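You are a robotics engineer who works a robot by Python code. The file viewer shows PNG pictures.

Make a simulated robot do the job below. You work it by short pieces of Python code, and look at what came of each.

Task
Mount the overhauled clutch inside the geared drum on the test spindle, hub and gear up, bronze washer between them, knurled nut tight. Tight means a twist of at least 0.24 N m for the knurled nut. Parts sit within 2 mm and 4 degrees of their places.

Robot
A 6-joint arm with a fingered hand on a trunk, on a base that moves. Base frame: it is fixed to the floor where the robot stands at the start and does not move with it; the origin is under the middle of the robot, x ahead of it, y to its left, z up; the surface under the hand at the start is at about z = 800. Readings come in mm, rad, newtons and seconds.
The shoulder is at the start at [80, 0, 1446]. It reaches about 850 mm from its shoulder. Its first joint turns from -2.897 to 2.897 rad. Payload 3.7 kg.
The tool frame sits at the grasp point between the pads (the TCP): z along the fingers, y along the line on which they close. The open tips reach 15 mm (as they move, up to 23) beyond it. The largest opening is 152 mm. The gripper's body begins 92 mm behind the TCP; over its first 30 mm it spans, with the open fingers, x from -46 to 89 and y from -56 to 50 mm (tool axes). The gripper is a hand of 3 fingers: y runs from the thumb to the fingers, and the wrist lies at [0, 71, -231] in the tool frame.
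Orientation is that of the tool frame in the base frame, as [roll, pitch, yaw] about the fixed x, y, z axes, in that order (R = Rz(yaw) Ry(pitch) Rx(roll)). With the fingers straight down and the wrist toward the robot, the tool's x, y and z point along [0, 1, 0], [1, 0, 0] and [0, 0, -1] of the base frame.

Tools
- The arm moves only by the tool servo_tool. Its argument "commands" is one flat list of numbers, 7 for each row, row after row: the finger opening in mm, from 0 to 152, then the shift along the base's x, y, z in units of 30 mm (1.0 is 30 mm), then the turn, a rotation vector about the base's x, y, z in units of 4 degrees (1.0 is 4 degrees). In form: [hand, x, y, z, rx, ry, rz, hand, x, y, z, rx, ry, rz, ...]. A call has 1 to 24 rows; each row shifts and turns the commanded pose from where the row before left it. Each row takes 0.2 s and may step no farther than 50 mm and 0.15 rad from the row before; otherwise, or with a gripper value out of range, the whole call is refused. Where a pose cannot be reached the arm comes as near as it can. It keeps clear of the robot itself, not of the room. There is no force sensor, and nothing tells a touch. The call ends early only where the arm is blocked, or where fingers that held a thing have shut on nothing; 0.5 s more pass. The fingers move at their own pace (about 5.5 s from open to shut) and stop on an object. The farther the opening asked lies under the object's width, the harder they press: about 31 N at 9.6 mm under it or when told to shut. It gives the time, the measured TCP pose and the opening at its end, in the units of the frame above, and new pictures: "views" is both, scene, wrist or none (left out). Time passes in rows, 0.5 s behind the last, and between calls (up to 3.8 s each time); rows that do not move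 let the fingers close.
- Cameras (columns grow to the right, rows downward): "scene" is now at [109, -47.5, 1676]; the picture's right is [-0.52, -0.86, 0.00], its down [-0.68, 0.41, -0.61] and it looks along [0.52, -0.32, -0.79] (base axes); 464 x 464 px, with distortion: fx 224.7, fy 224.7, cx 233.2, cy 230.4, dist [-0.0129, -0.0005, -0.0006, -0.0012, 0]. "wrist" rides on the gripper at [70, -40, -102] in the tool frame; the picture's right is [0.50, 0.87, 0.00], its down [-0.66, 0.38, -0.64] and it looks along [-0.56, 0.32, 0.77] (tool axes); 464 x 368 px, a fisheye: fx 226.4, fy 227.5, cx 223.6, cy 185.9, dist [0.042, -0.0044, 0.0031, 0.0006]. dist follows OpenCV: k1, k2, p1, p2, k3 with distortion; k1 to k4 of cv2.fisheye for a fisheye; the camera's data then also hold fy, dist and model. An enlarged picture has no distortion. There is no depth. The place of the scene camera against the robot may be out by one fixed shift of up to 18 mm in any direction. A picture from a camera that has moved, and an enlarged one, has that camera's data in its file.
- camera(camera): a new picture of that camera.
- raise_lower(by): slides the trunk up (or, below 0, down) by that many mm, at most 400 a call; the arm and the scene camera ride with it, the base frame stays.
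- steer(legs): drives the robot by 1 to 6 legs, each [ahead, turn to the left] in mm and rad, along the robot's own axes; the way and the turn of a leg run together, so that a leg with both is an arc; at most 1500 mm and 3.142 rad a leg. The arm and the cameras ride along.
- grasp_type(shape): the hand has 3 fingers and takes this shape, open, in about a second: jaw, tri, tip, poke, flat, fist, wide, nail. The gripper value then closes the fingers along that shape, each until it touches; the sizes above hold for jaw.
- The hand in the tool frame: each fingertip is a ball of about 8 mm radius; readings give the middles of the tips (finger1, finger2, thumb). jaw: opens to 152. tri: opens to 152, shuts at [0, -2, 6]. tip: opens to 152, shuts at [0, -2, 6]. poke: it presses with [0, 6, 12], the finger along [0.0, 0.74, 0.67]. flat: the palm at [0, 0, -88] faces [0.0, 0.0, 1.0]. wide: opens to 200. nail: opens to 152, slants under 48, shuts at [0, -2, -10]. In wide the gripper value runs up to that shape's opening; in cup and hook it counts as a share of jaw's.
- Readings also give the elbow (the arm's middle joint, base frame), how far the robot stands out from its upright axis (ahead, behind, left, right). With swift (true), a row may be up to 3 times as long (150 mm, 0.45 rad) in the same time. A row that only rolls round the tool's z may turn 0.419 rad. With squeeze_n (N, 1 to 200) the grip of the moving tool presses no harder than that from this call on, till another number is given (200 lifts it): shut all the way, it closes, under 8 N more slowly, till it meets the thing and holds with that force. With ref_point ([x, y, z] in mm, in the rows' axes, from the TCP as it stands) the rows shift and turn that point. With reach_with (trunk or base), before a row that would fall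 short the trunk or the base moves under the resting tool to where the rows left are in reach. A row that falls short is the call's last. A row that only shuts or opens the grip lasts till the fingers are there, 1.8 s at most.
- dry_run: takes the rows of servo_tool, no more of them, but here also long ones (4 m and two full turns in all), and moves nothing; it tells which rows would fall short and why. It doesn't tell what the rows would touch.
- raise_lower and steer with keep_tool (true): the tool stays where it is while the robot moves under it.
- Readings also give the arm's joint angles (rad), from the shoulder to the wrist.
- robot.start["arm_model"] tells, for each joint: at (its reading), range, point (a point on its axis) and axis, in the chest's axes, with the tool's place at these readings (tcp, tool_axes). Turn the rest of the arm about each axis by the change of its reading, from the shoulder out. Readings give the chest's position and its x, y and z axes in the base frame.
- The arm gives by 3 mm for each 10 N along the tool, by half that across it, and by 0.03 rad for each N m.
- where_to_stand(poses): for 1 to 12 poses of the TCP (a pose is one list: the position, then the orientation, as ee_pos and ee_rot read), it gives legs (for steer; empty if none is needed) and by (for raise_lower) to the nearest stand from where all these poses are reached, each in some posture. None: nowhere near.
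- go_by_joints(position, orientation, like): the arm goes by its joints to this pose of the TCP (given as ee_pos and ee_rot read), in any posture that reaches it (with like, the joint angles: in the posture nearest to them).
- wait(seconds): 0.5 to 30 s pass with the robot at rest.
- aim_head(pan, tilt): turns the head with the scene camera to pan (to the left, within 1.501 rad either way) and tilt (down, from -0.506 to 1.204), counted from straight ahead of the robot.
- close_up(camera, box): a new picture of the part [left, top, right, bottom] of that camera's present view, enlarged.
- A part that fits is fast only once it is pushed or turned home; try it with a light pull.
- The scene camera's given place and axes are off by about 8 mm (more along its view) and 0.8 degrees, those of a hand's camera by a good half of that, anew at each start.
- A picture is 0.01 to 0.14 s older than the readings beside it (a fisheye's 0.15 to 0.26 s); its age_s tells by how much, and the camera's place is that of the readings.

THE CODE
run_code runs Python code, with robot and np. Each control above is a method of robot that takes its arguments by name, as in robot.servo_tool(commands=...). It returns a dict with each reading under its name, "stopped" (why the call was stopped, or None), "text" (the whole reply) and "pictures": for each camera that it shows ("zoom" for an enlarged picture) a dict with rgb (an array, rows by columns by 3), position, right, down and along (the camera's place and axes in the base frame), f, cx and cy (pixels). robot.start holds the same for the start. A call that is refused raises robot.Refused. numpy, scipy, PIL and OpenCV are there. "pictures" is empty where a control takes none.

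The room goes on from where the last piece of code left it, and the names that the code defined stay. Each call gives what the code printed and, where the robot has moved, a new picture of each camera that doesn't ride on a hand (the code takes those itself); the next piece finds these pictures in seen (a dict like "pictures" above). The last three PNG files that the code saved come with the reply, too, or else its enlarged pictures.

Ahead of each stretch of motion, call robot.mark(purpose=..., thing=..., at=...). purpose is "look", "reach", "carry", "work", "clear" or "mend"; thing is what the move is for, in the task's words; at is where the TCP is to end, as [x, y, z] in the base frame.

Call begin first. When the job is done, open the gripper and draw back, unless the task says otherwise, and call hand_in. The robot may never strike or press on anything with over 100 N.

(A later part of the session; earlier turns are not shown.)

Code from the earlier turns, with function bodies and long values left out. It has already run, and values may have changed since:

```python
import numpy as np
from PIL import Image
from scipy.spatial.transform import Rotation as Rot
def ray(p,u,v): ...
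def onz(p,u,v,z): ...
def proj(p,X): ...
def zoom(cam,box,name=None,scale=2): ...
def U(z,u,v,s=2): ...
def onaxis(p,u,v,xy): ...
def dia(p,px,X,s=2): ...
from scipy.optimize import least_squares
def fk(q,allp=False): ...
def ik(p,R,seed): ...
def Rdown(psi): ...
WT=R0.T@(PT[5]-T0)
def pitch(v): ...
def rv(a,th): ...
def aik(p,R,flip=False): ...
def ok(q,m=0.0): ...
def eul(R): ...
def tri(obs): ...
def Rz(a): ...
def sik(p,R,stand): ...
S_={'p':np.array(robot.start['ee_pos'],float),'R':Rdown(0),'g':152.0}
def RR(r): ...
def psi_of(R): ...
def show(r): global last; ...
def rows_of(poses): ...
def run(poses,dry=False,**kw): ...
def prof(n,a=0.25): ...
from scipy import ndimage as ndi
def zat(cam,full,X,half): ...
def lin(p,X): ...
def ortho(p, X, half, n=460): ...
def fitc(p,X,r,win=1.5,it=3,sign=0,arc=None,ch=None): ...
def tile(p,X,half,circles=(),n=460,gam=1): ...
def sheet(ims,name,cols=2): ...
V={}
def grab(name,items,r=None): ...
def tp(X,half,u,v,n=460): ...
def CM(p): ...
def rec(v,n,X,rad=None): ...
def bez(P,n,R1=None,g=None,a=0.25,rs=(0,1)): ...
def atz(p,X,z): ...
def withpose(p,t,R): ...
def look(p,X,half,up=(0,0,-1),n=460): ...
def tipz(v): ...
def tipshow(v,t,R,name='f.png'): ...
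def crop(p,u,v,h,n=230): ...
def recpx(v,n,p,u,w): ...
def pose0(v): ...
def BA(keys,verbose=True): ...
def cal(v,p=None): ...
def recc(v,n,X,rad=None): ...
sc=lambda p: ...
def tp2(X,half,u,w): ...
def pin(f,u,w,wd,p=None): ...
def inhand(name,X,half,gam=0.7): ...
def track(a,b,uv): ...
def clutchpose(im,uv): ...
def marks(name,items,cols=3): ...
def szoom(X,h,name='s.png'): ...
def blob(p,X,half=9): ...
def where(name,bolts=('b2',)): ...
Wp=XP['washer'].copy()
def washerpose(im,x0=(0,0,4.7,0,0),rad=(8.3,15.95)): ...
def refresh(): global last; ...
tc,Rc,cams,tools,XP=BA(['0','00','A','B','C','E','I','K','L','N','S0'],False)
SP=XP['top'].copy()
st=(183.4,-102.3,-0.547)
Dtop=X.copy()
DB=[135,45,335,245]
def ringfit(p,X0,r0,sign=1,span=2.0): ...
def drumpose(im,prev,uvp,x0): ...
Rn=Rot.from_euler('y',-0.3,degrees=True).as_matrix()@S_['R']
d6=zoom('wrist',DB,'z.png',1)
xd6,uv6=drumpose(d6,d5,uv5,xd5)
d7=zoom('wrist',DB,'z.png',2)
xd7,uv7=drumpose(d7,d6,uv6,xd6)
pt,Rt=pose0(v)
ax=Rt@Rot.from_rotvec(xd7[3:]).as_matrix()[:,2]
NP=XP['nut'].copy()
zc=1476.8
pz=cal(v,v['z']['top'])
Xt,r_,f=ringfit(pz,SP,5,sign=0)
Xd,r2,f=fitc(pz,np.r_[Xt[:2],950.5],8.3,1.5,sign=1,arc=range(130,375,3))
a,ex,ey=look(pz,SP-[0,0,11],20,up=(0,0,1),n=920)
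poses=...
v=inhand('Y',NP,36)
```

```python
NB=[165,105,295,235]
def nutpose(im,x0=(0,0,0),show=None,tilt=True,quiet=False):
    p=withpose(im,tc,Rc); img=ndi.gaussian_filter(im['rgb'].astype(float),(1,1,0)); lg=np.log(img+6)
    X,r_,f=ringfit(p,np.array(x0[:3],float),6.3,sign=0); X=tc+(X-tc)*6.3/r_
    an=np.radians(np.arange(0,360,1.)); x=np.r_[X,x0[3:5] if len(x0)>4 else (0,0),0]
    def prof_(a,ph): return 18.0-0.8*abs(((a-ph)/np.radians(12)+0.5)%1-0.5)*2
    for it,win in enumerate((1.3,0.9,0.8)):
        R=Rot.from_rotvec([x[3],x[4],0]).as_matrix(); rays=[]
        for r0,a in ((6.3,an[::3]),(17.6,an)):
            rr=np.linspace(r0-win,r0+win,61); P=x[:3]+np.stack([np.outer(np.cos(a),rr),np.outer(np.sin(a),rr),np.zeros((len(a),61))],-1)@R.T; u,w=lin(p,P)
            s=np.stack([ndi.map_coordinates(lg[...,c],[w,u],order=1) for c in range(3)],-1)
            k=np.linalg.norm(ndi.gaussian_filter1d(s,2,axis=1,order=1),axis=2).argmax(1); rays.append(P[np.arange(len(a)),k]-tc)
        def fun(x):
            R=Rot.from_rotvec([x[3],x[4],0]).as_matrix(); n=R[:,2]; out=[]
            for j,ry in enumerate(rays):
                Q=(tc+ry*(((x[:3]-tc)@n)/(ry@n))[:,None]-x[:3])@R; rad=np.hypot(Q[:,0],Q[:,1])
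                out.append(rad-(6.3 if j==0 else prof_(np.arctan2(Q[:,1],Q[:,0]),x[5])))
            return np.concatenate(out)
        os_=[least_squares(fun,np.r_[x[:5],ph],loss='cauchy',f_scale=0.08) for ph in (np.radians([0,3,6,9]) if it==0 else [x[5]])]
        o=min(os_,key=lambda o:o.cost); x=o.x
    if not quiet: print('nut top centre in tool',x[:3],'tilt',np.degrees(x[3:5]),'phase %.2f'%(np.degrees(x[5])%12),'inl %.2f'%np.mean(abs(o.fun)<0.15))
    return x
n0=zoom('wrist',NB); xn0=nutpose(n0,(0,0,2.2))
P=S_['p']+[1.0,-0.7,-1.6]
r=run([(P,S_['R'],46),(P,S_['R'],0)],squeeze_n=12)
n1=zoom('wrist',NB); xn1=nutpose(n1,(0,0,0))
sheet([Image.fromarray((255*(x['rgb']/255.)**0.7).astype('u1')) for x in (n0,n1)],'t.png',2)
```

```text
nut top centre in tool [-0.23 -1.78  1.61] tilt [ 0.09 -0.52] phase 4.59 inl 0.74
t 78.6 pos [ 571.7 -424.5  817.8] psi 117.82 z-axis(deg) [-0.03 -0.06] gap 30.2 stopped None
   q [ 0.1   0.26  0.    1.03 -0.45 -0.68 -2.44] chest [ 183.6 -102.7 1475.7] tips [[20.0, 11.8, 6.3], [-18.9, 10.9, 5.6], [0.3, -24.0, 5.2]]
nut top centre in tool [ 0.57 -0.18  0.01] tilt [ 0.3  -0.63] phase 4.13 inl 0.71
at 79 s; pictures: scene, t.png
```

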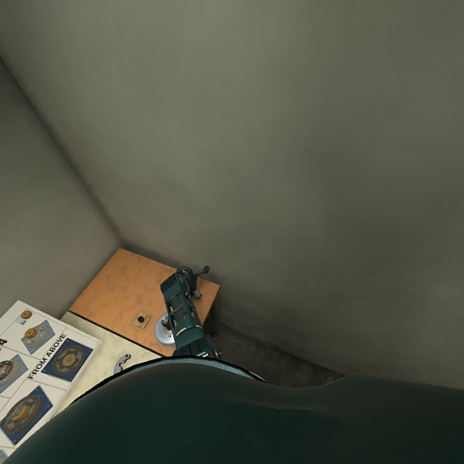

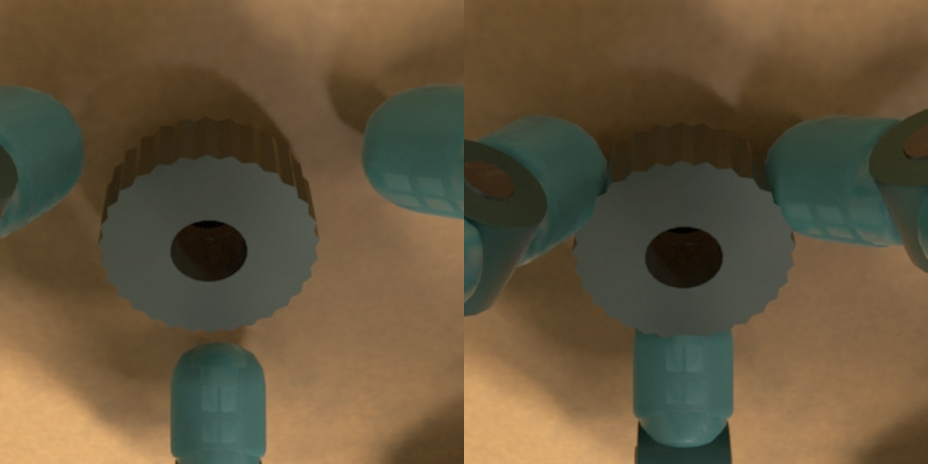

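```python
vS=V['S']; pz=cal(vS,vS['z']['bell'])
X,r_,f=fitc(pz,np.r_[Dtop[:2],841],25.4,1.5,arc=list(range(150,225,2))+list(range(255,345,2))); Fz=onaxis(pz,*lin(pz,X),Dtop[:2]); rF=r_*(pz['position'][2]-Fz[2])/(pz['position'][2]-841); print(X,r_,f,Fz,rF)
FZ=SP[2]-15.84-(Dtop[2]-Fz[2]); print('flange z',FZ)
for z_ in (988,980,966):
    ps=[psi for psi in range(30,160) if ok(sik((542.7,-281.2,z_),Rdown(psi),st+(zc,)),0.02)]; print(z_,ps[0],ps[-1])
PS0=138
tg=SP[:2]-(Rdown(PS0)@np.r_[xn1[:2],0])[:2]
poses=bez([(S_['p'][0],S_['p'][1],930),(575,-430,1035),(tg[0],tg[1],1045),(tg[0],tg[1],988)],16,Rdown(PS0),g=0,a=0.3,rs=(0.3,0.97))
for p,R,_ in poses:
    F=[p+R@np.array([rr*np.cos(a),rr*np.sin(a),z_]) for a in np.radians([30,150,270]) for rr,z_ in ((24,6),(39,-17),(58,-46))]
    print(p,'spindle',min(np.hypot(np.hypot(*(f-SP)[:2]),max(0,f[2]-SP[2])) for f in F).round(),np.hypot(*(p-SP)[:2]).round(),ok(sik(p,R,st+(zc,)),0.02))
run(poses,dry=True)
```

```text
[ 867.62 -293.35  841.  ] 25.57589825516501 0.891566265060241 [ 867.77 -292.83  839.96] 25.762754352355177
flange z 871.1856856060862
988 69 146
980 67 147
966 63 147
[ 573.99 -426.08  820.92] spindle 114.0 148.0 True
[ 573.99 -426.09  829.66] spindle 114.0 148.0 True
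[ 573.98 -426.04  844.24] spindle 114.0 148.0 True
[ 573.91 -425.65  864.65] spindle 114.0 148.0 True
[ 573.59 -424.11  890.73] spindle 112.0 146.0 True
[ 572.79 -420.31  918.44] spindle 108.0 142.0 True
[ 571.29 -413.17  945.44] spindle 102.0 135.0 True
[ 568.82 -401.51  970.72] spindle 98.0 123.0 True
[ 565.19 -384.47  992.53] spindle 89.0 106.0 True
[ 560.46 -362.27 1008.75] spindle 74.0 83.0 True
[ 554.94 -336.4  1017.56] spindle 59.0 56.0 True
[ 549.51 -310.98 1017.55] spindle 48.0 30.0 True
[ 545.57 -292.56 1010.09] spindle 41.0 12.0 True
[ 543.57 -283.22  999.28] spindle 35.0 2.0 True
[ 543.07 -280.88  990.91] spindle 30.0 0.0 True
[ 543.03 -280.73  988.  ] spindle 28.0 1.0 True
rows 16 max step 27.982199029039876 0.04651730415763136
every row is in reach
fingertips at the last pose, as now bent (base frame): [[521.0, -287.0, 981.0], [548.0, -259.0, 981.0], [561.0, -297.0, 981.0]]
at 79 s; pictures: scene
```

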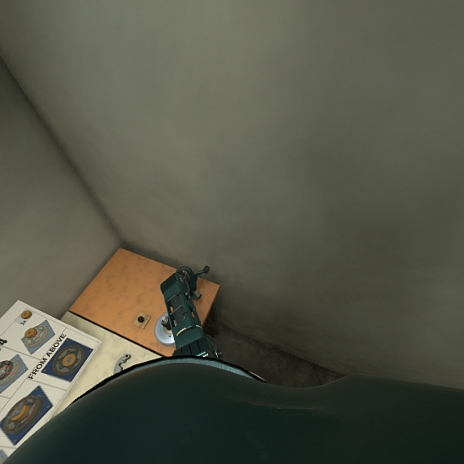

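```python
PS0=143
tg=SP[:2]-(Rdown(PS0)@np.r_[xn1[:2],0])[:2]
poses=bez([(S_['p'][0],S_['p'][1],930),(575,-430,1035),(tg[0]+0.4,tg[1]-0.3,1045),(tg[0]+0.4,tg[1]-0.3,988)],16,Rdown(PS0),g=0,a=0.3,rs=(0.3,0.97))
robot.mark(purpose='carry',thing='knurled nut',at=[float(tg[0]),float(tg[1]),976])
r=run(poses)
def nutlook(name,x0,save=True):
    v=grab(name,[]); pt,Rt=pose0(v)
    n_=zoom('wrist',NB); x=nutpose(n_,x0)
    F=np.r_[SP[:2],FZ]; zf=cal(v,zat('wrist',cal(v),F,45)); hd=np.degrees(np.arctan2(*(zf['position']-F)[[1,0]]))
    X,r_,f=fitc(zf,F,rF,3,arc=hd+np.arange(-100,100,2.),it=5)
    N=pt+Rt@x[:3]; ax=Rt@Rot.from_rotvec([x[3],x[4],0]).as_matrix()[:,2]
    print('tool',pt,'flange',X,round(r_,2),round(f,2),'| nut top',N,'lean',np.degrees(ax[:2]),'| nut-axis',(N+14*ax-X)[:2])
    if save: sheet([Image.fromarray((255*(n_['rgb'][2:462,2:462]/255.)**0.6).astype('u1')),tile(zf,F,45,[(X,r_)],gam=0.7)],'t.png',2)
    v['z']['n']=n_; v['z']['f']=zf
    return x,N,X
xn2,N,X=nutlook('Z',xn1)
```

```text
t 82.3 pos [ 541.8 -281.6  986.9] psi 143.03 z-axis(deg) [0.1  0.07] gap 29.7 stopped None
   q [-0.16 -0.09  0.    2.13 -0.17 -1.35 -2.9 ] chest [ 183.5 -102.5 1475.8] tips [[20.0, 11.8, 6.3], [-18.9, 10.9, 5.6], [0.3, -24.0, 5.2]]
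nut top centre in tool [0.12 0.26 0.84] tilt [-0.05 -0.63] phase 3.88 inl 0.65
tool [ 541.75 -281.39  987.23] flange [ 542.35 -281.71  871.19] 25.58 0.75 | nut top [ 541.47 -281.33  986.38] lean [0.43 0.62] | nut-axis [-0.77  0.53]
at 82 s; pictures: scene, t.png
```

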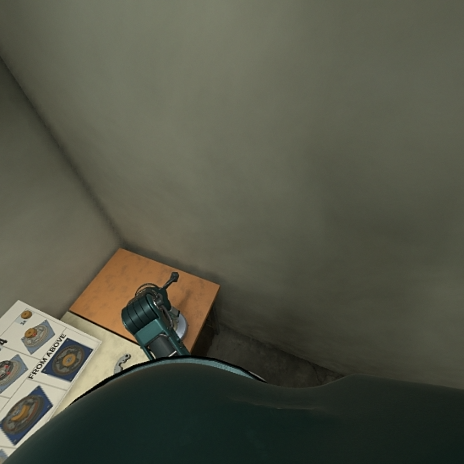

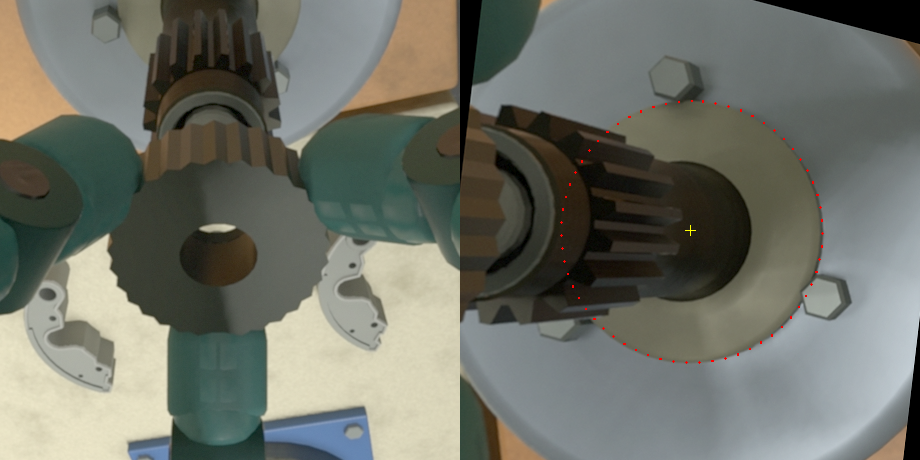

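```python
v=V['Z']; pz=cal(v,v['z']['n']); hd=np.degrees(np.arctan2(*(pz['position']-SP)[[1,0]]))
print(fitc(pz,np.r_[SP[:2],950.5],8.3,1.0,sign=1,arc=hd+np.arange(-65,65,2.)))
P=S_['p']+[0.6,-0.4,0]
r=run([(P-[0,0,d_],S_['R'],0) for d_ in (1.5,4,7,10)])
xn3,N,X=nutlook('Z1',xn2); print(S_['p'])
```

```text
(array([ 542.07, -282.47,  950.5 ]), np.float64(8.05960409928403), np.float64(1.0))
t 83.6 pos [ 542.5 -281.   976.4] psi 143.03 z-axis(deg) [0.1  0.07] gap 30.3 stopped None
   q [-0.16 -0.1   0.    2.09 -0.17 -1.31 -2.89] chest [ 183.9 -102.7 1475.7] tips [[20.0, 11.8, 6.3], [-19.2, 11.2, 4.5], [0.3, -24.0, 5.2]]
nut top centre in tool [0.31 0.17 0.61] tilt [-0.74 -1.52] phase 3.77 inl 0.63
tool [ 543.11 -280.85  976.37] flange [ 542.42 -281.2   871.19] 25.48 0.8 | nut top [ 542.79 -280.99  975.75] lean [0.4  1.77] | nut-axis [0.47 0.64]
[ 543.98 -281.41  978.  ]
at 84 s; pictures: scene, t.png
```

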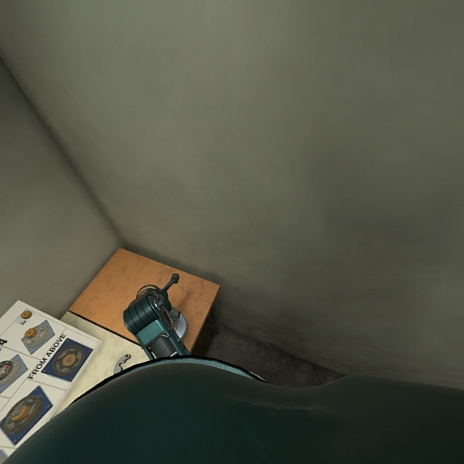

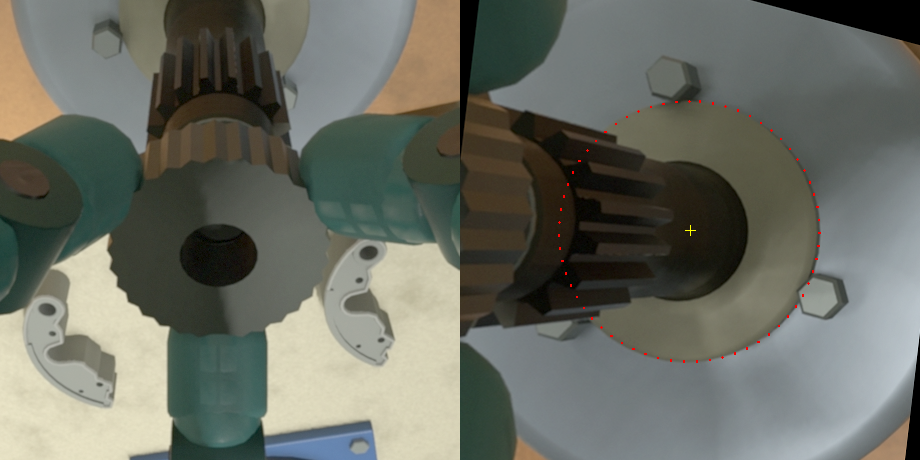

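```python
def holelook(v,x,name='z.png'):
    pt,Rt=pose0(v); N=pt+Rt@x[:3]
    zh=cal(v,zat('wrist',cal(v),N,12)); v['z']['hole']=zh
    zs_=cal(v,zat('wrist',cal(v),N-[0,0,12],30))
    a=ortho(zh,N,9,690).astype(float); a=(np.clip(a/np.percentile(a,99.5),0,1)**0.5*255).astype('u1')
    b,_,_=look(zs_,N-[0,0,12],26,up=(0,0,1),n=690); b=((b/255.)**0.5*255).astype('u1')
    sheet([Image.fromarray(a),Image.fromarray(b)],name,2); print('cam rel',zh['position']-N)
holelook(V['Z1'],xn3)
```

```text
cam rel [ -6.49 -75.28  97.29]
at 84 s; pictures: z.png
```

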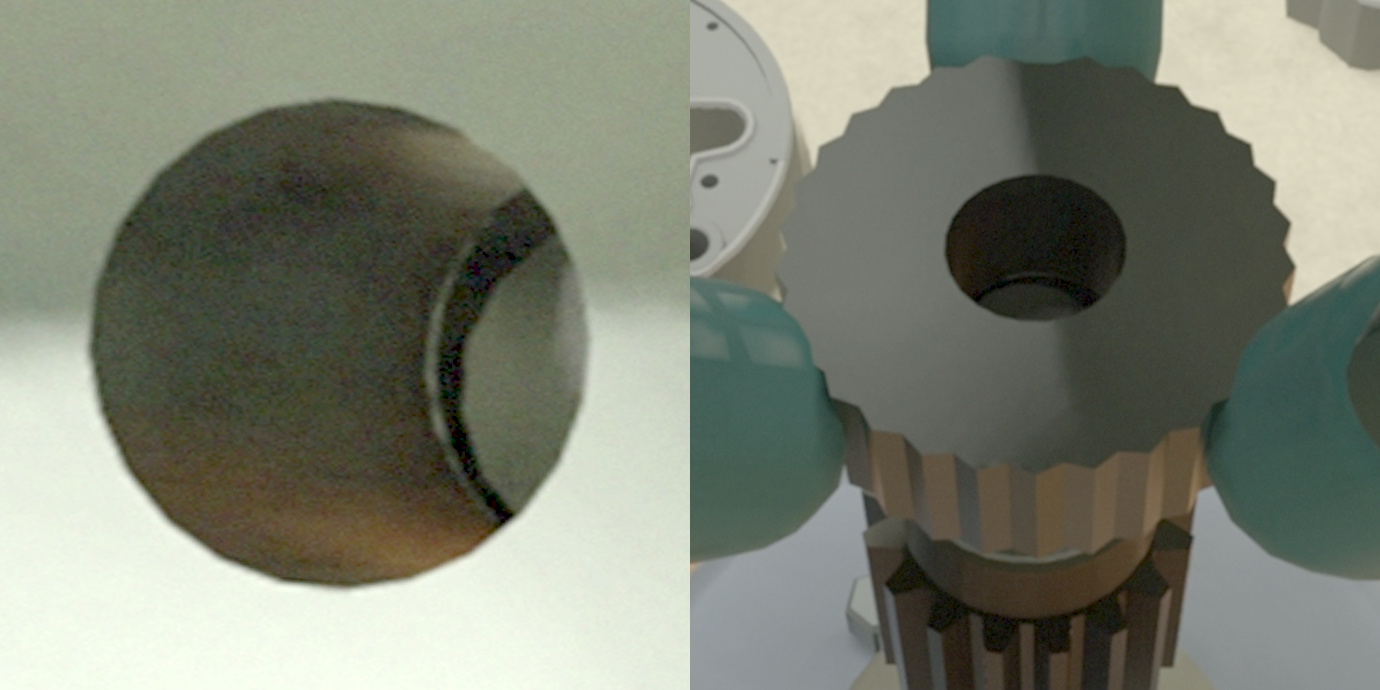

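```python
robot.mark(purpose='work',thing='knurled nut',at=[542.7,-281.2,965])
P=S_['p']+[-0.4,-0.5,0]
poses=[(P-[0,0,1.0],S_['R'],0),(P-[0,0,2.0],S_['R'],0)]+[(P-[0,0,2+0.35*s],Rdown(143-72*s),0) for s in prof(11,0.2)]
r=run(poses)
xn4,N,X=nutlook('Z2',xn3); print(S_['p']); holelook(V['Z2'],xn4)
```

```text
t 86.7 pos [ 543.  -281.5  974.8] psi 70.94 z-axis(deg) [ 0.1  -0.07] gap 30.7 stopped None
   q [-0.33  0.09  0.    1.86 -0.75 -1.93 -1.75] chest [ 183.5 -102.4 1475.8] tips [[20.0, 11.8, 6.3], [-19.2, 11.2, 4.5], [0.3, -24.0, 5.2]]
nut top centre in tool [0.09 0.24 0.62] tilt [-0.66 -1.25] phase 3.70 inl 0.76
tool [ 542.98 -281.85  975.84] flange [ 543.37 -280.87  871.19] 25.78 0.89 | nut top [ 542.97 -281.59  975.22] lean [1.52 0.1 ] | nut-axis [-0.02 -0.7 ]
[ 543.58 -281.91  975.65]
cam rel [-73.83 -16.91  97.32]
at 87 s; pictures: scene, t.png, z.png
```

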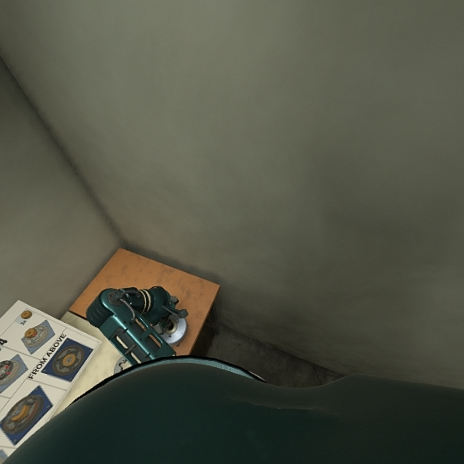

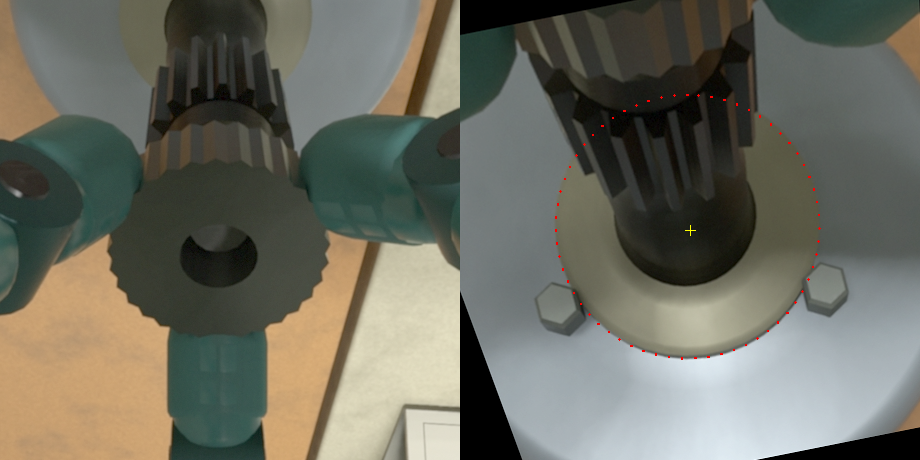

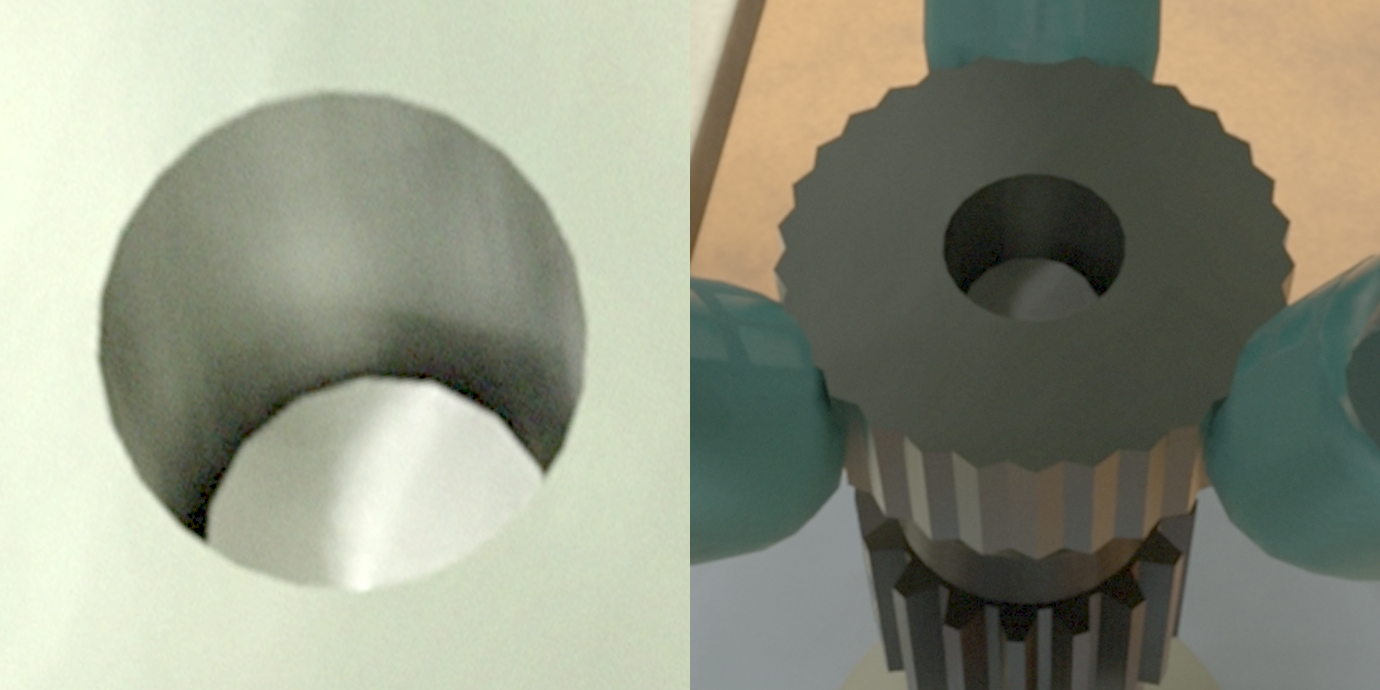

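```python
def depth(v,x):
    pt,Rt=pose0(v); N=pt+Rt@x[:3]; zh=v['z'].get('hole') or cal(v,zat('wrist',cal(v),N,12))
    H,rh,fh=ringfit(zh,N,6.3,sign=0,span=0.6); o=zh['position']; e=(H-o)[:2]; L=np.linalg.norm(e); e/=L; h=o[2]-N[2]
    img=np.log(ndi.gaussian_filter(zh['rgb'].astype(float).sum(2),2)+10); an=np.radians(np.arange(0,360,3.)); ring=np.stack([np.cos(an),np.sin(an),0*an],1); best=(-1,)
    for d in np.arange(-4,12,0.05):
        for s in np.arange(-0.8,0.81,0.1):
            C=H+[-e[1]*s,e[0]*s,-d]; A=atz(zh,C,N[2]); k=h/(h+d); vis=(np.linalg.norm((A+5*k*ring-H)[:,:2],axis=1)<5.9) if d>0 else np.ones(len(an),bool)
            if vis.sum()<15: continue
            u1,w1_=lin(zh,C+4.8*ring[vis]); u2,w2_=lin(zh,C+5.2*ring[vis])
            sc_=np.abs(ndi.map_coordinates(img,[w1_,u1],order=1)-ndi.map_coordinates(img,[w2_,u2],order=1)); sc_=np.percentile(sc_,35)
            if sc_>best[0]: best=(sc_,d,s)
    print('spindle tip below nut top %.2f side %.2f score %.2f'%(best[1],best[2],best[0])); return best[1]
depth(V['Z1'],xn3); depth(V['Z2'],xn4)
P=S_['p']+[0,0.3,0]
r=run([(P-[0,0,3.5*s],Rdown(71+72*s),0) for s in prof(11,0.2)])
xn5,N,X=nutlook('Z3',xn4); print(S_['p']); holelook(V['Z3'],xn5); depth(V['Z3'],xn5)
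```

```text
spindle tip below nut top 11.10 side 0.60 score 0.69
spindle tip below nut top 7.85 side 0.30 score 1.11
t 89.4 pos [ 542.  -282.1  971.6] psi 142.52 z-axis(deg) [0.06 0.02] gap 30.7 stopped None
   q [-0.16 -0.1   0.    2.08 -0.18 -1.29 -2.88] chest [ 183.2 -102.2 1475.8] tips [[20.1, 11.2, 5.9], [-19.9, 11.3, 6.6], [0.0, -23.3, 5.9]]
nut top centre in tool [-0.09  0.4  -0.37] tilt [ 0.03 -0.14] phase 11.55 inl 0.68
tool [ 542.05 -281.96  972.45] flange [ 542.07 -281.11  871.19] 25.69 0.79 | nut top [ 541.79 -281.65  972.82] lean [0.12 0.14] | nut-axis [-0.25 -0.51]
[ 543.58 -281.61  972.15]
cam rel [ -7.13 -75.56  96.39]
spindle tip below nut top 6.40 side -0.00 score 1.27
at 89 s; pictures: scene, t.png, z.png
```

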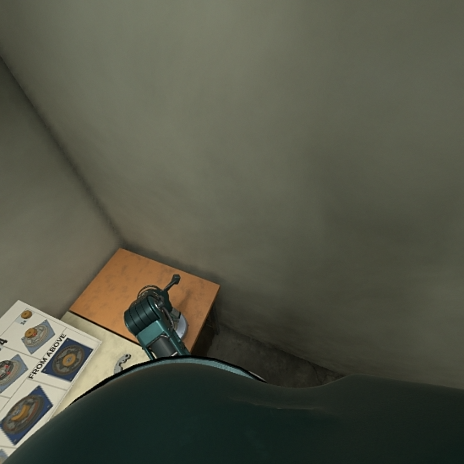

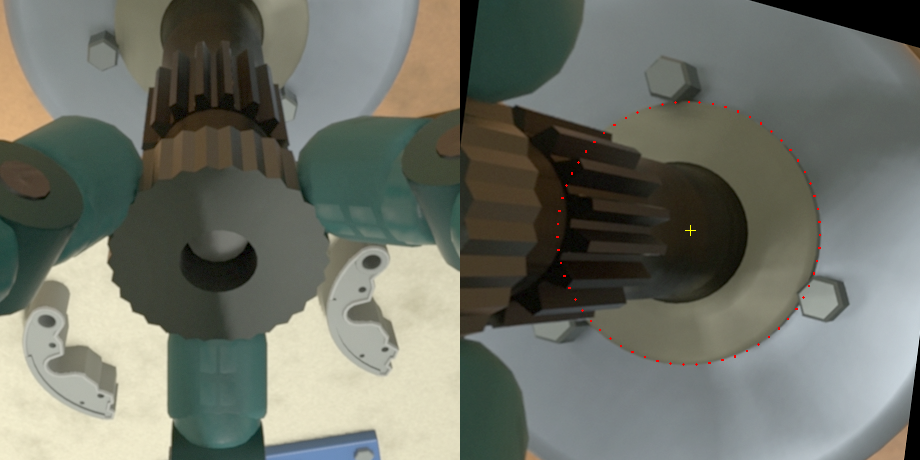

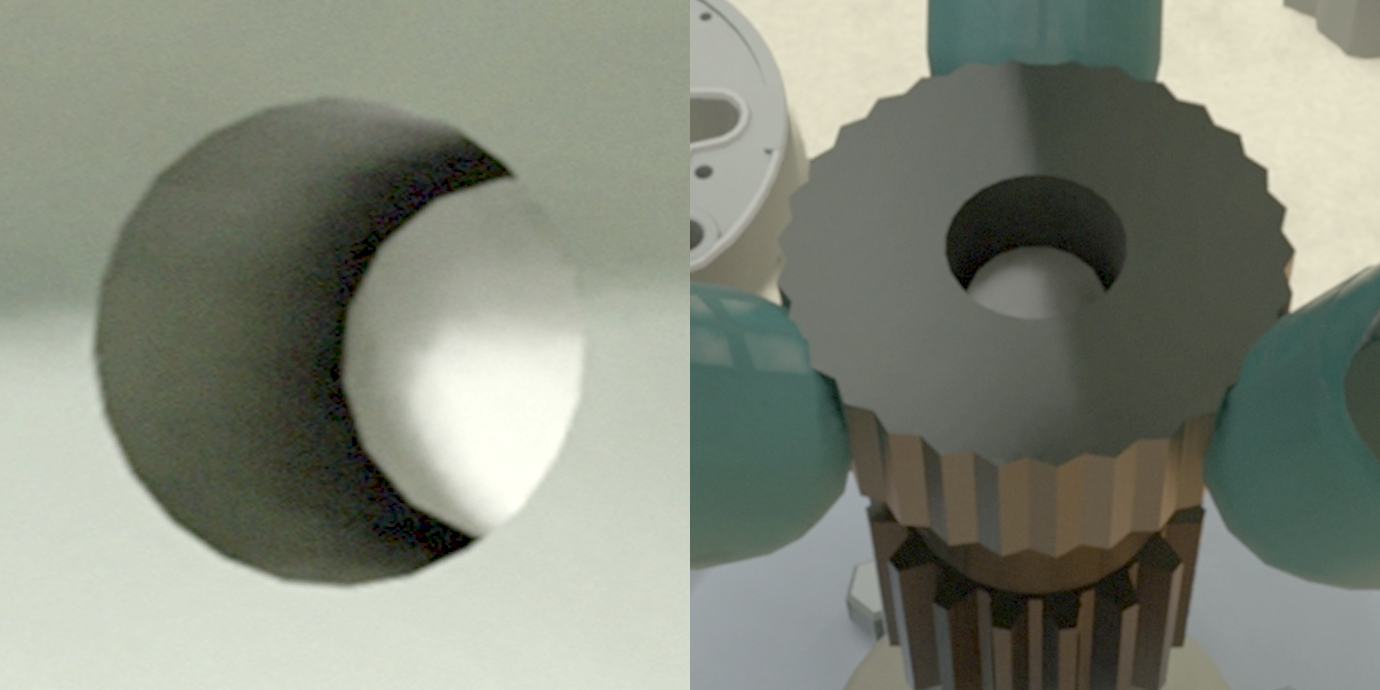

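```python
P=S_['p']+[-0.2,0.3,0]
r=run([(P-[0,0,0.0*s],Rdown(143-75*s),0) for s in prof(11,0.2)])
xn6,N,X=nutlook('Z4',xn5); print(S_['p']); holelook(V['Z4'],xn6); depth(V['Z4'],xn6)
```

```text
t 92.1 pos [ 542.5 -281.9  971.4] psi 68.14 z-axis(deg) [ 0.1 -0.2] gap 31.2 stopped None
   q [-0.33  0.1   0.    1.84 -0.76 -1.95 -1.7 ] chest [ 183.8 -103.2 1475.7] tips [[20.1, 11.2, 5.9], [-19.8, 11.0, 5.2], [0.4, -23.8, 6.3]]
nut top centre in tool [-0.41  0.34  0.02] tilt [-0.23 -0.21] phase 6.65 inl 0.79
tool [ 543.24 -281.83  972.32] flange [ 543.66 -281.56  871.19] 25.71 0.85 | nut top [ 543.75 -281.67  972.3 ] lean [ 0.4  -0.08] | nut-axis [ 0.18 -0.13]
[ 543.38 -281.31  972.15]
cam rel [-75.08 -12.94  96.74]
spindle tip below nut top 6.00 side -0.00 score 1.41
at 92 s; pictures: scene, t.png, z.png
```

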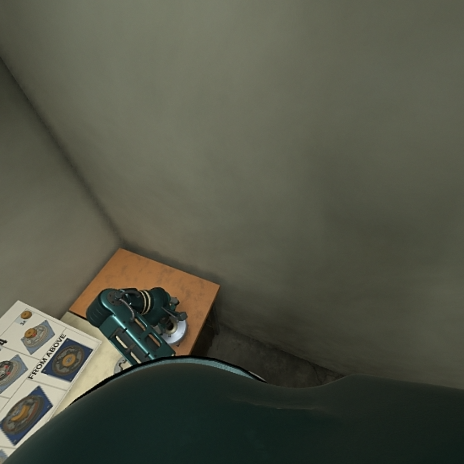

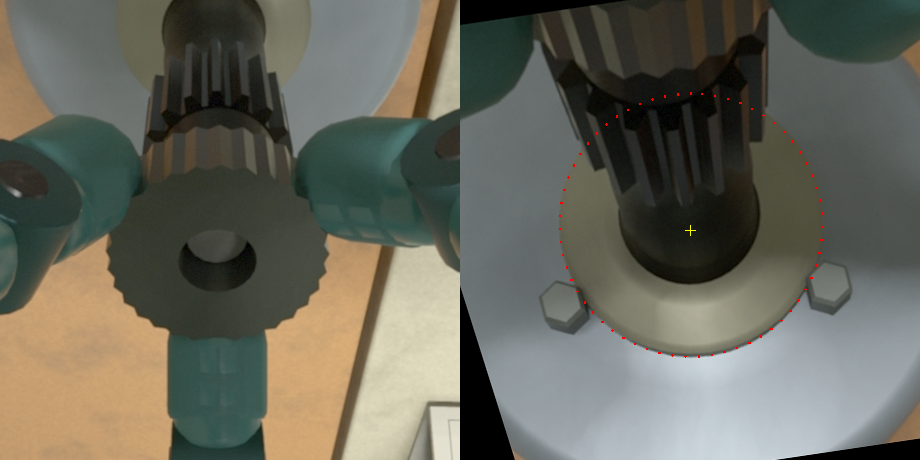

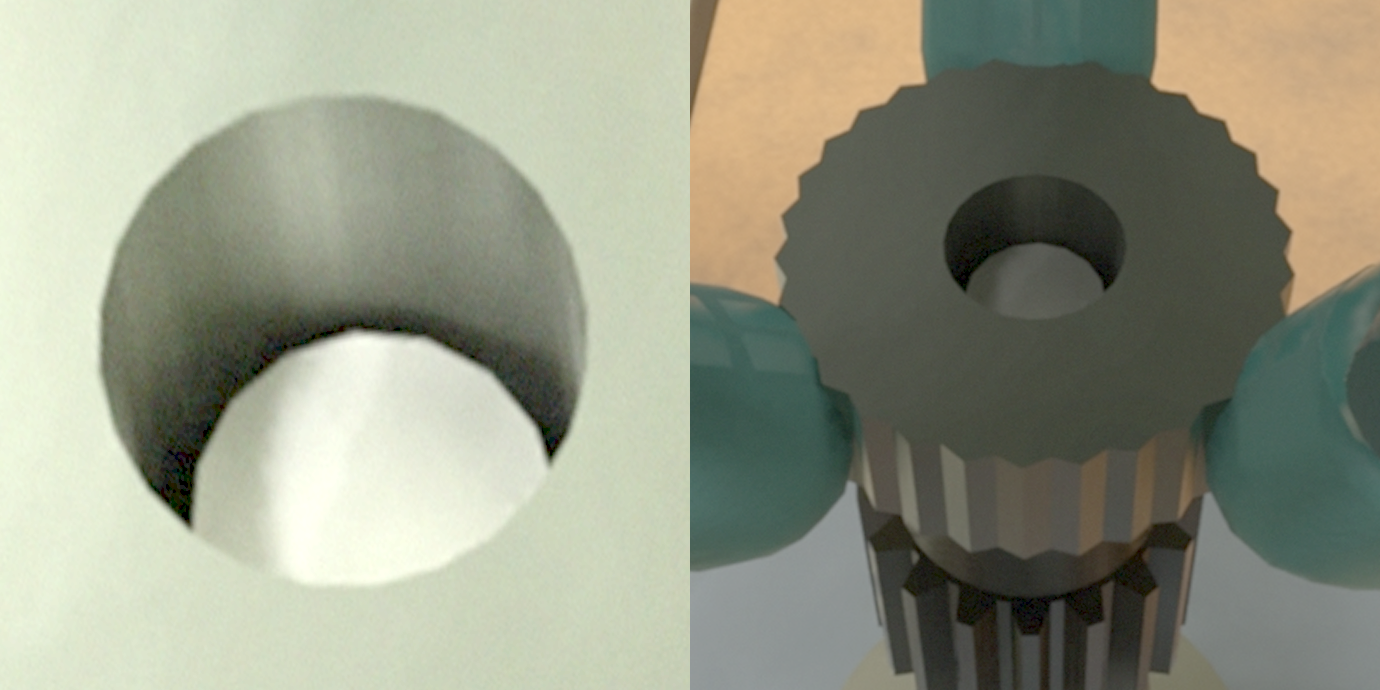

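```python
def Rt_(psi,tau): return Rdown(psi)@Rot.from_euler('x',tau,degrees=True).as_matrix()
GP=np.array([0,0,6.0])
def nutposeT(c,psi,tau):
    R=Rt_(psi,tau); return np.array(c)-R@GP,R
c0=np.array([543,-281.4,965.0])
print([(t,(Rt_(0,t)@WT).round()) for t in (-10,10)])
hd=np.array([np.cos(-0.547),np.sin(-0.547)])
for tau in (0,-4,-6,-8,-10,-12):
  for b in (100,130,140,150,160,170,180,190):
    s2=(183.4-b*hd[0],-102.4-b*hd[1],-0.547,1476)
    out=[]
    for cz in (965,958):
        c0[2]=cz; psis=np.arange(-205,150,5); Q=[sik(*nutposeT(c0,ps,tau),s2) for ps in psis]; okk=[bool(ok(q,0.02)) for q in Q]
        out.append(''.join('#' if o else '.' for o in okk))
        if cz==965: 
            QQ=np.array([q for q in Q if q is not None]); info='q4min %.2f q6min %.2f'%(QQ[:,3].min(),QQ[:,5].min())
    if out[0].count('#')>52 or tau==0: print(tau,b,out[0],out[1].count('#'),info)
```

```text
[(-10, array([ 30.,   0., 239.])), (10, array([110.,   0., 215.]))]
0 100 ..###################..............................#################### 40 q4min 1.00 q6min -2.33
0 130 ..#####################..........................###################### 44 q4min 0.72 q6min -2.19
0 140 ..######################........................####################### 47 q4min 0.57 q6min -2.11
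0 150 ..########################.......#....#........######################## 61 q4min 0.33 q6min -2.03
0 160 ..###########################..............############################ 54 q4min 0.39 q6min -1.94
0 170 .#########################....................######################### 50 q4min 0.45 q6min -1.85
0 180 .#######################........................####################### 46 q4min 0.45 q6min -1.77
0 190 .#####################............................##################### 42 q4min 0.47 q6min -1.68
-4 170 ..###############################......###############################. 59 q4min 0.31 q6min -1.94
-6 170 ..############################............############################. 68 q4min 0.54 q6min -2.00
-6 180 ..##############################........##############################. 56 q4min 0.33 q6min -1.89
-8 170 ..###########################..............###########################. 58 q4min 0.69 q6min -2.05
-8 180 ..####################################################################. 68 q4min 0.52 q6min -1.96
-8 190 ..#############################..........#############################. 54 q4min 0.33 q6min -1.83
-10 180 ..##############################.........#############################. 68 q4min 0.67 q6min -2.01
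-10 190 ..####################################################################. 68 q4min 0.50 q6min -1.92
-12 180 ..############################............############################. 62 q4min 0.78 q6min -2.03
-12 190 ..####################################################################. 68 q4min 0.66 q6min -1.97
at 92 s; pictures: none, as the robot has not moved
```

```python
r=run([(S_['p'],S_['R'],50)])
r=robot.steer(legs=[[-187,0]],keep_tool=True); show(r); print(r['text'])
xn7,N,X=nutlook('Z5',xn6); print(S_['p']); holelook(V['Z5'],xn7); depth(V['Z5'],xn7)
```

```text
t 93.2 pos [ 543.7 -279.9  971.5] psi 68.19 z-axis(deg) [ 0.02 -0.11] gap 49.4 stopped None
   q [-0.33  0.1   0.    1.84 -0.76 -1.95 -1.7 ] chest [ 183.5 -102.6 1475.7] tips [[28.7, 15.2, 6.2], [-27.8, 15.6, 5.8], [-0.2, -33.5, 5.5]]
t 97.7 pos [ 545.5 -281.8  969.9] psi 68.19 z-axis(deg) [ 0.02 -0.11] gap 49.5 stopped None
   q [-0.21  0.69  0.    0.89 -0.7  -1.6  -1.54] chest [  24.    -6.8 1477.4] tips [[28.4, 16.8, 5.0], [-28.4, 17.6, 5.8], [-0.2, -33.5, 5.5]]
clock: 97.7
ee_pos: [545.5, -281.8, 969.9]
ee_rot: [-3.14, 0.001, 2.761]
finger_gap: 49.5
shape: jaw
fingertips: [[28.4, 16.8, 5.0], [-28.4, 17.6, 5.8], [-0.2, -33.5, 5.5]]
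joint angles: [-0.208, 0.689, 0.0, 0.888, -0.7, -1.6, -1.541]
elbow: [323.1, -128.5, 1237.7]
trunk travel left (down, up): [-836.0, 4.0]
robot x, y, heading: [24.9, -3.0, -0.546]
stands out: [651.0, 268.0, 304.0, 304.0]
chest position: [24.0, -6.8, 1477.4]
chest axes: [[0.8551, -0.5185, -0.0005], [0.5185, 0.8551, 0.0], [0.0004, -0.0002, 1.0]]
head pan, tilt: [-0.543, 0.913]
nut top centre in tool [-0.08 -0.83 -0.52] tilt [-0.15  0.12] phase 6.84 inl 0.89
tool [ 544.8  -281.48  970.81] flange [ 543.99 -281.91  871.19] 25.59 0.86 | nut top [ 544.57 -282.28  971.33] lean [0.01 0.05] | nut-axis [ 0.58 -0.36]
[ 543.38 -281.31  972.15]
cam rel [-74.22 -12.29  96.25]
spindle tip below nut top 6.10 side -0.00 score 1.35
at 98 s; pictures: scene, t.png, z.png
```

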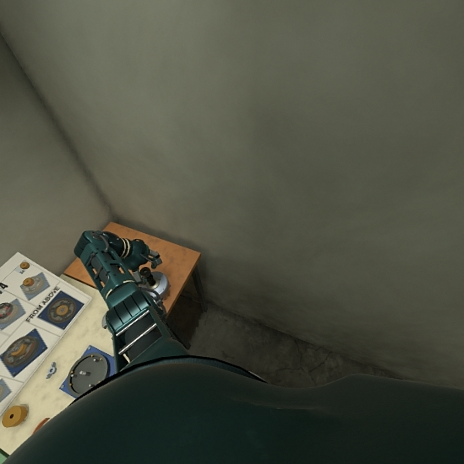

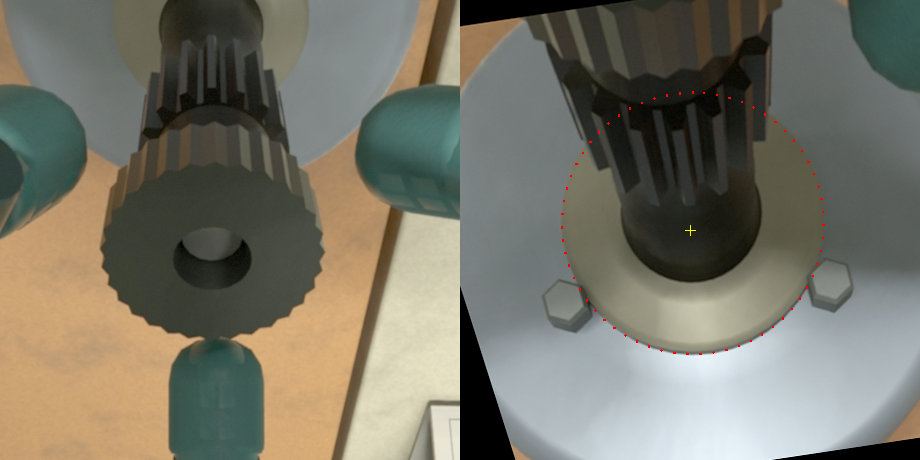

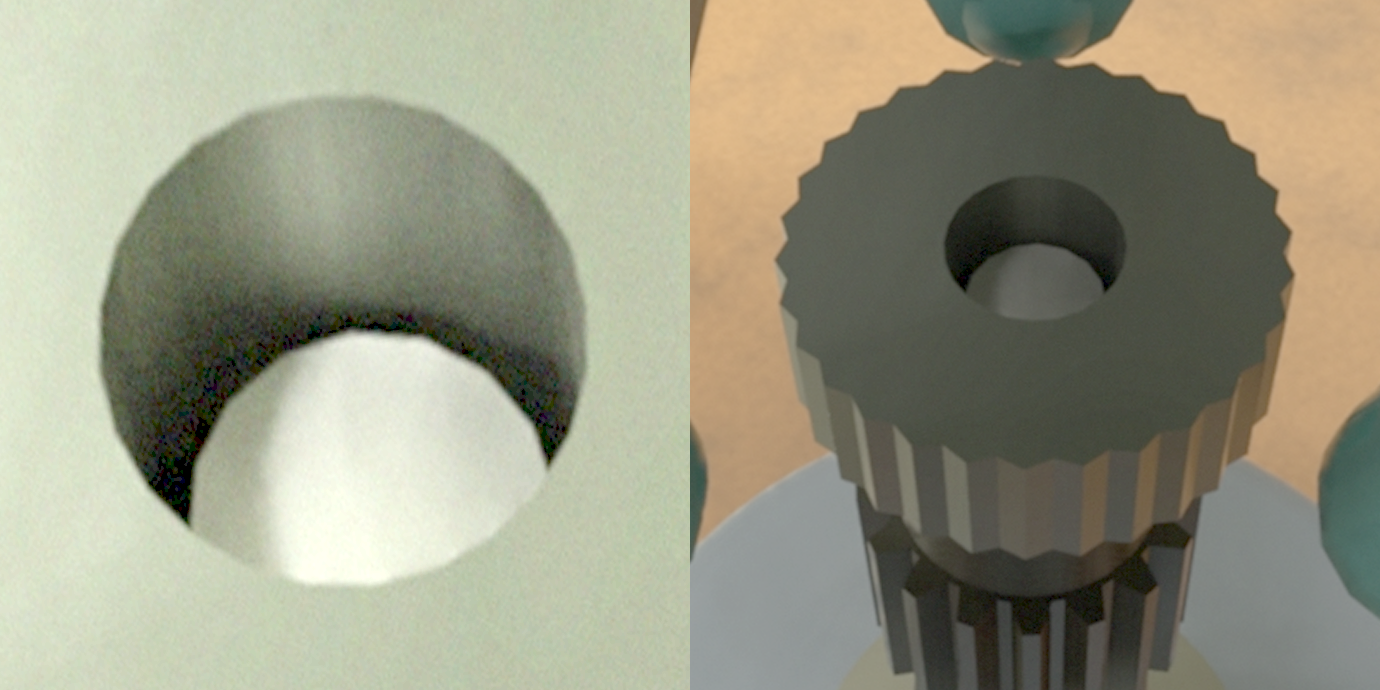

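```python
v=V['Z5']; pz=cal(v,v['z']['n']); _,ex,ey=look(pz,N-[0,0,12],26,up=(0,0,1),n=10)
lk=lambda u,w: N-[0,0,12]+((u-690+0.5)/690*52-26)*ex+((w+0.5)/690*52-26)*ey
A=atz(pz,lk(1025,466),N[2]); print('knurl height',N[2]-onaxis(pz,*lin(pz,lk(1025,558)),A[:2])[2],np.hypot(*(A-N)[:2]))
AXY=np.array([543.0,-281.7]); TAU=-10; st2=(24.0-1.0,-6.8+0.3,-0.546,1477.0)
def stroke(ps0,ps1,top0,top1,g,n=24,a=0.17,tau=TAU):
    return [nutposeT(np.r_[AXY,top0+(top1-top0)*s-6],ps0+(ps1-ps0)*s,tau)+(g,) for s in prof(n,a)]
top=972.3
pre=[nutposeT(np.r_[AXY,top-6],68,TAU*s)+(g_,) for s,g_ in ((0.3,42),(0.75,42),(1,42))]; pre.append(pre[-1][:2]+(0,))
st_1=stroke(68,-194,top,top-1.3,0)
for p,R,_ in st_1[::2]: print(sik(p,R,st2),sik(p-[0,0,7],R,st2))
run(pre+stroke(68,-194,top,top-1.3,0,n=20),dry=True)
```

```text
knurl height 12.49858677946736 17.808373701112394
[-0.12  0.69  0.    0.92 -0.52 -1.6  -1.6 ] [-0.12  0.7   0.    0.88 -0.52 -1.57 -1.58]
[-0.12  0.72  0.    0.86 -0.51 -1.69 -1.39] [-0.12  0.73  0.    0.82 -0.51 -1.66 -1.37]
[-0.11  0.78  0.    0.74 -0.43 -1.82 -0.98] [-0.11  0.79  0.    0.69 -0.43 -1.79 -0.97]
[-0.1   0.84  0.    0.62 -0.26 -1.92 -0.53] [-0.1   0.85  0.    0.56 -0.25 -1.88 -0.52]
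[-0.07  0.87  0.    0.56 -0.03 -1.95 -0.07] [-0.07  0.89  0.    0.49 -0.03 -1.9  -0.07]
[-0.05  0.85  0.    0.59  0.2  -1.93  0.4 ] [-0.05  0.87  0.    0.53  0.19 -1.89  0.39]
[-0.03  0.8   0.    0.7   0.39 -1.86  0.85] [-0.03  0.81  0.    0.65  0.38 -1.82  0.84]
[-0.02  0.74  0.    0.83  0.5  -1.72  1.29] [-0.02  0.74  0.    0.79  0.5  -1.69  1.28]
[-0.01  0.67  0.    0.95  0.52 -1.54  1.72] [-0.01  0.68  0.    0.91  0.52 -1.52  1.71]
[-0.02  0.62  0.    1.04  0.43 -1.37  2.16] [-0.02  0.63  0.    1.01  0.43 -1.34  2.15]
[-0.04  0.59  0.    1.1   0.26 -1.24  2.6 ] [-0.04  0.59  0.    1.07  0.27 -1.21  2.59]
[-0.05  0.58  0.    1.12  0.15 -1.2   2.85] [-0.05  0.58  0.    1.09  0.15 -1.17  2.84]
rows 24 max step 0.8614781550812485 0.27546762892922605
every row is in reach
fingertips at the last pose, as now bent (base frame): [[521.0, -305.0, 966.0], [535.0, -249.0, 967.0], [576.0, -289.0, 958.0]]
at 98 s; pictures: scene
```

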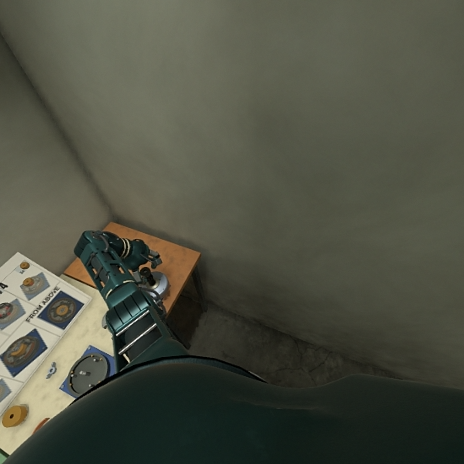

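```python
GD=5.2
def stroke(ps0,ps1,top0,top1,g,n=24,a=0.17,tau=TAU):
    return [nutposeT(np.r_[AXY,top0+(top1-top0)*s-GD],ps0+(ps1-ps0)*s,tau)+(g,) for s in prof(n,a)]
pre=[nutposeT(np.r_[AXY,top-GD],68,TAU*s)+(g_,) for s,g_ in ((0.3,42),(0.75,42),(1,42))]; pre.append(pre[-1][:2]+(0,))
r=run(pre,squeeze_n=10)
XT=np.array([0,0.9,0.9,np.radians(10),0])
xn8,N,X=nutlook('Z6',XT); print(S_['p'])
pt,Rt=pose0(V['Z6']); print('tips below nut top',[(N[2]-(pt+Rt@np.array(t))[2]).round(1) for t in r['fingertips']])
```

```text
t 100.0 pos [ 544.  -283.4  971.9] psi 68.25 z-axis(deg) [3.78 8.72] gap 31.7 stopped None
   q [-0.12  0.68  0.    0.94 -0.53 -1.59 -1.63] chest [  23.6   -6.7 1477.4] tips [[21.5, 12.2, 5.3], [-20.2, 11.2, 5.1], [0.2, -23.6, 5.9]]
nut top centre in tool [0.32 1.43 0.25] tilt [9.47 0.1 ] phase 6.78 inl 0.68
tool [ 543.21 -283.51  972.45] flange [ 543.06 -281.87  871.19] 25.67 0.76 | nut top [ 543.45 -282.04  972.44] lean [0.24 0.17] | nut-axis [ 0.45 -0.14]
[ 542.61 -282.67  973.01]
tips below nut top [np.float64(3.3), np.float64(3.0), np.float64(9.8)]
at 100 s; pictures: scene, t.png
```

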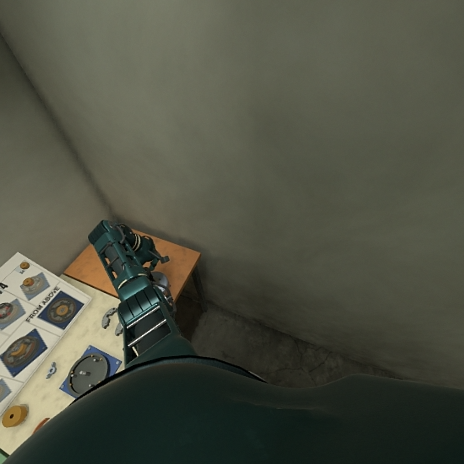

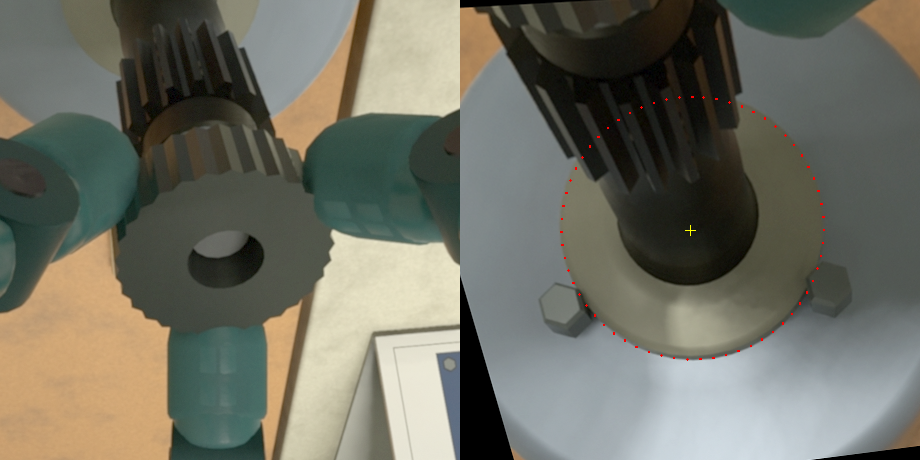

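```python
r=run(stroke(68,-194,top,top-1.27,0),swift=True)
xn9,N,X=nutlook('Z7',xn8); print(S_['p']); holelook(V['Z7'],xn9); d_=depth(V['Z7'],xn9)
pt,Rt=pose0(V['Z7']); print('tips below nut top',[(N[2]-(pt+Rt@np.array(t))[2]).round(1) for t in r['fingertips']])
```

```text
t 105.3 pos [ 544.7 -281.8  969.2] psi 165.95 z-axis(deg) [-9.37  2.4 ] gap 31.7 stopped None
   q [-0.05  0.58  0.    1.12  0.14 -1.19  2.87] chest [  24.2   -3.8 1476.5] tips [[21.5, 12.2, 5.3], [-20.2, 11.2, 5.1], [0.2, -23.6, 5.9]]
nut top centre in tool [ 0.19  1.95 -0.29] tilt [9.39 0.05] phase 6.35 inl 0.61
tool [ 544.45 -281.64  970.12] flange [ 542.61 -280.53  871.19] 25.69 0.73 | nut top [ 542.59 -281.37  970.73] lean [-0.39  0.17] | nut-axis [-0.12 -0.8 ]
[ 544.01 -281.95  971.74]
cam rel [ 40.48 -76.16  87.86]
spindle tip below nut top 4.75 side -0.00 score 1.74
tips below nut top [np.float64(3.8), np.float64(3.7), np.float64(10.5)]
at 105 s; pictures: scene, t.png, z.png
```

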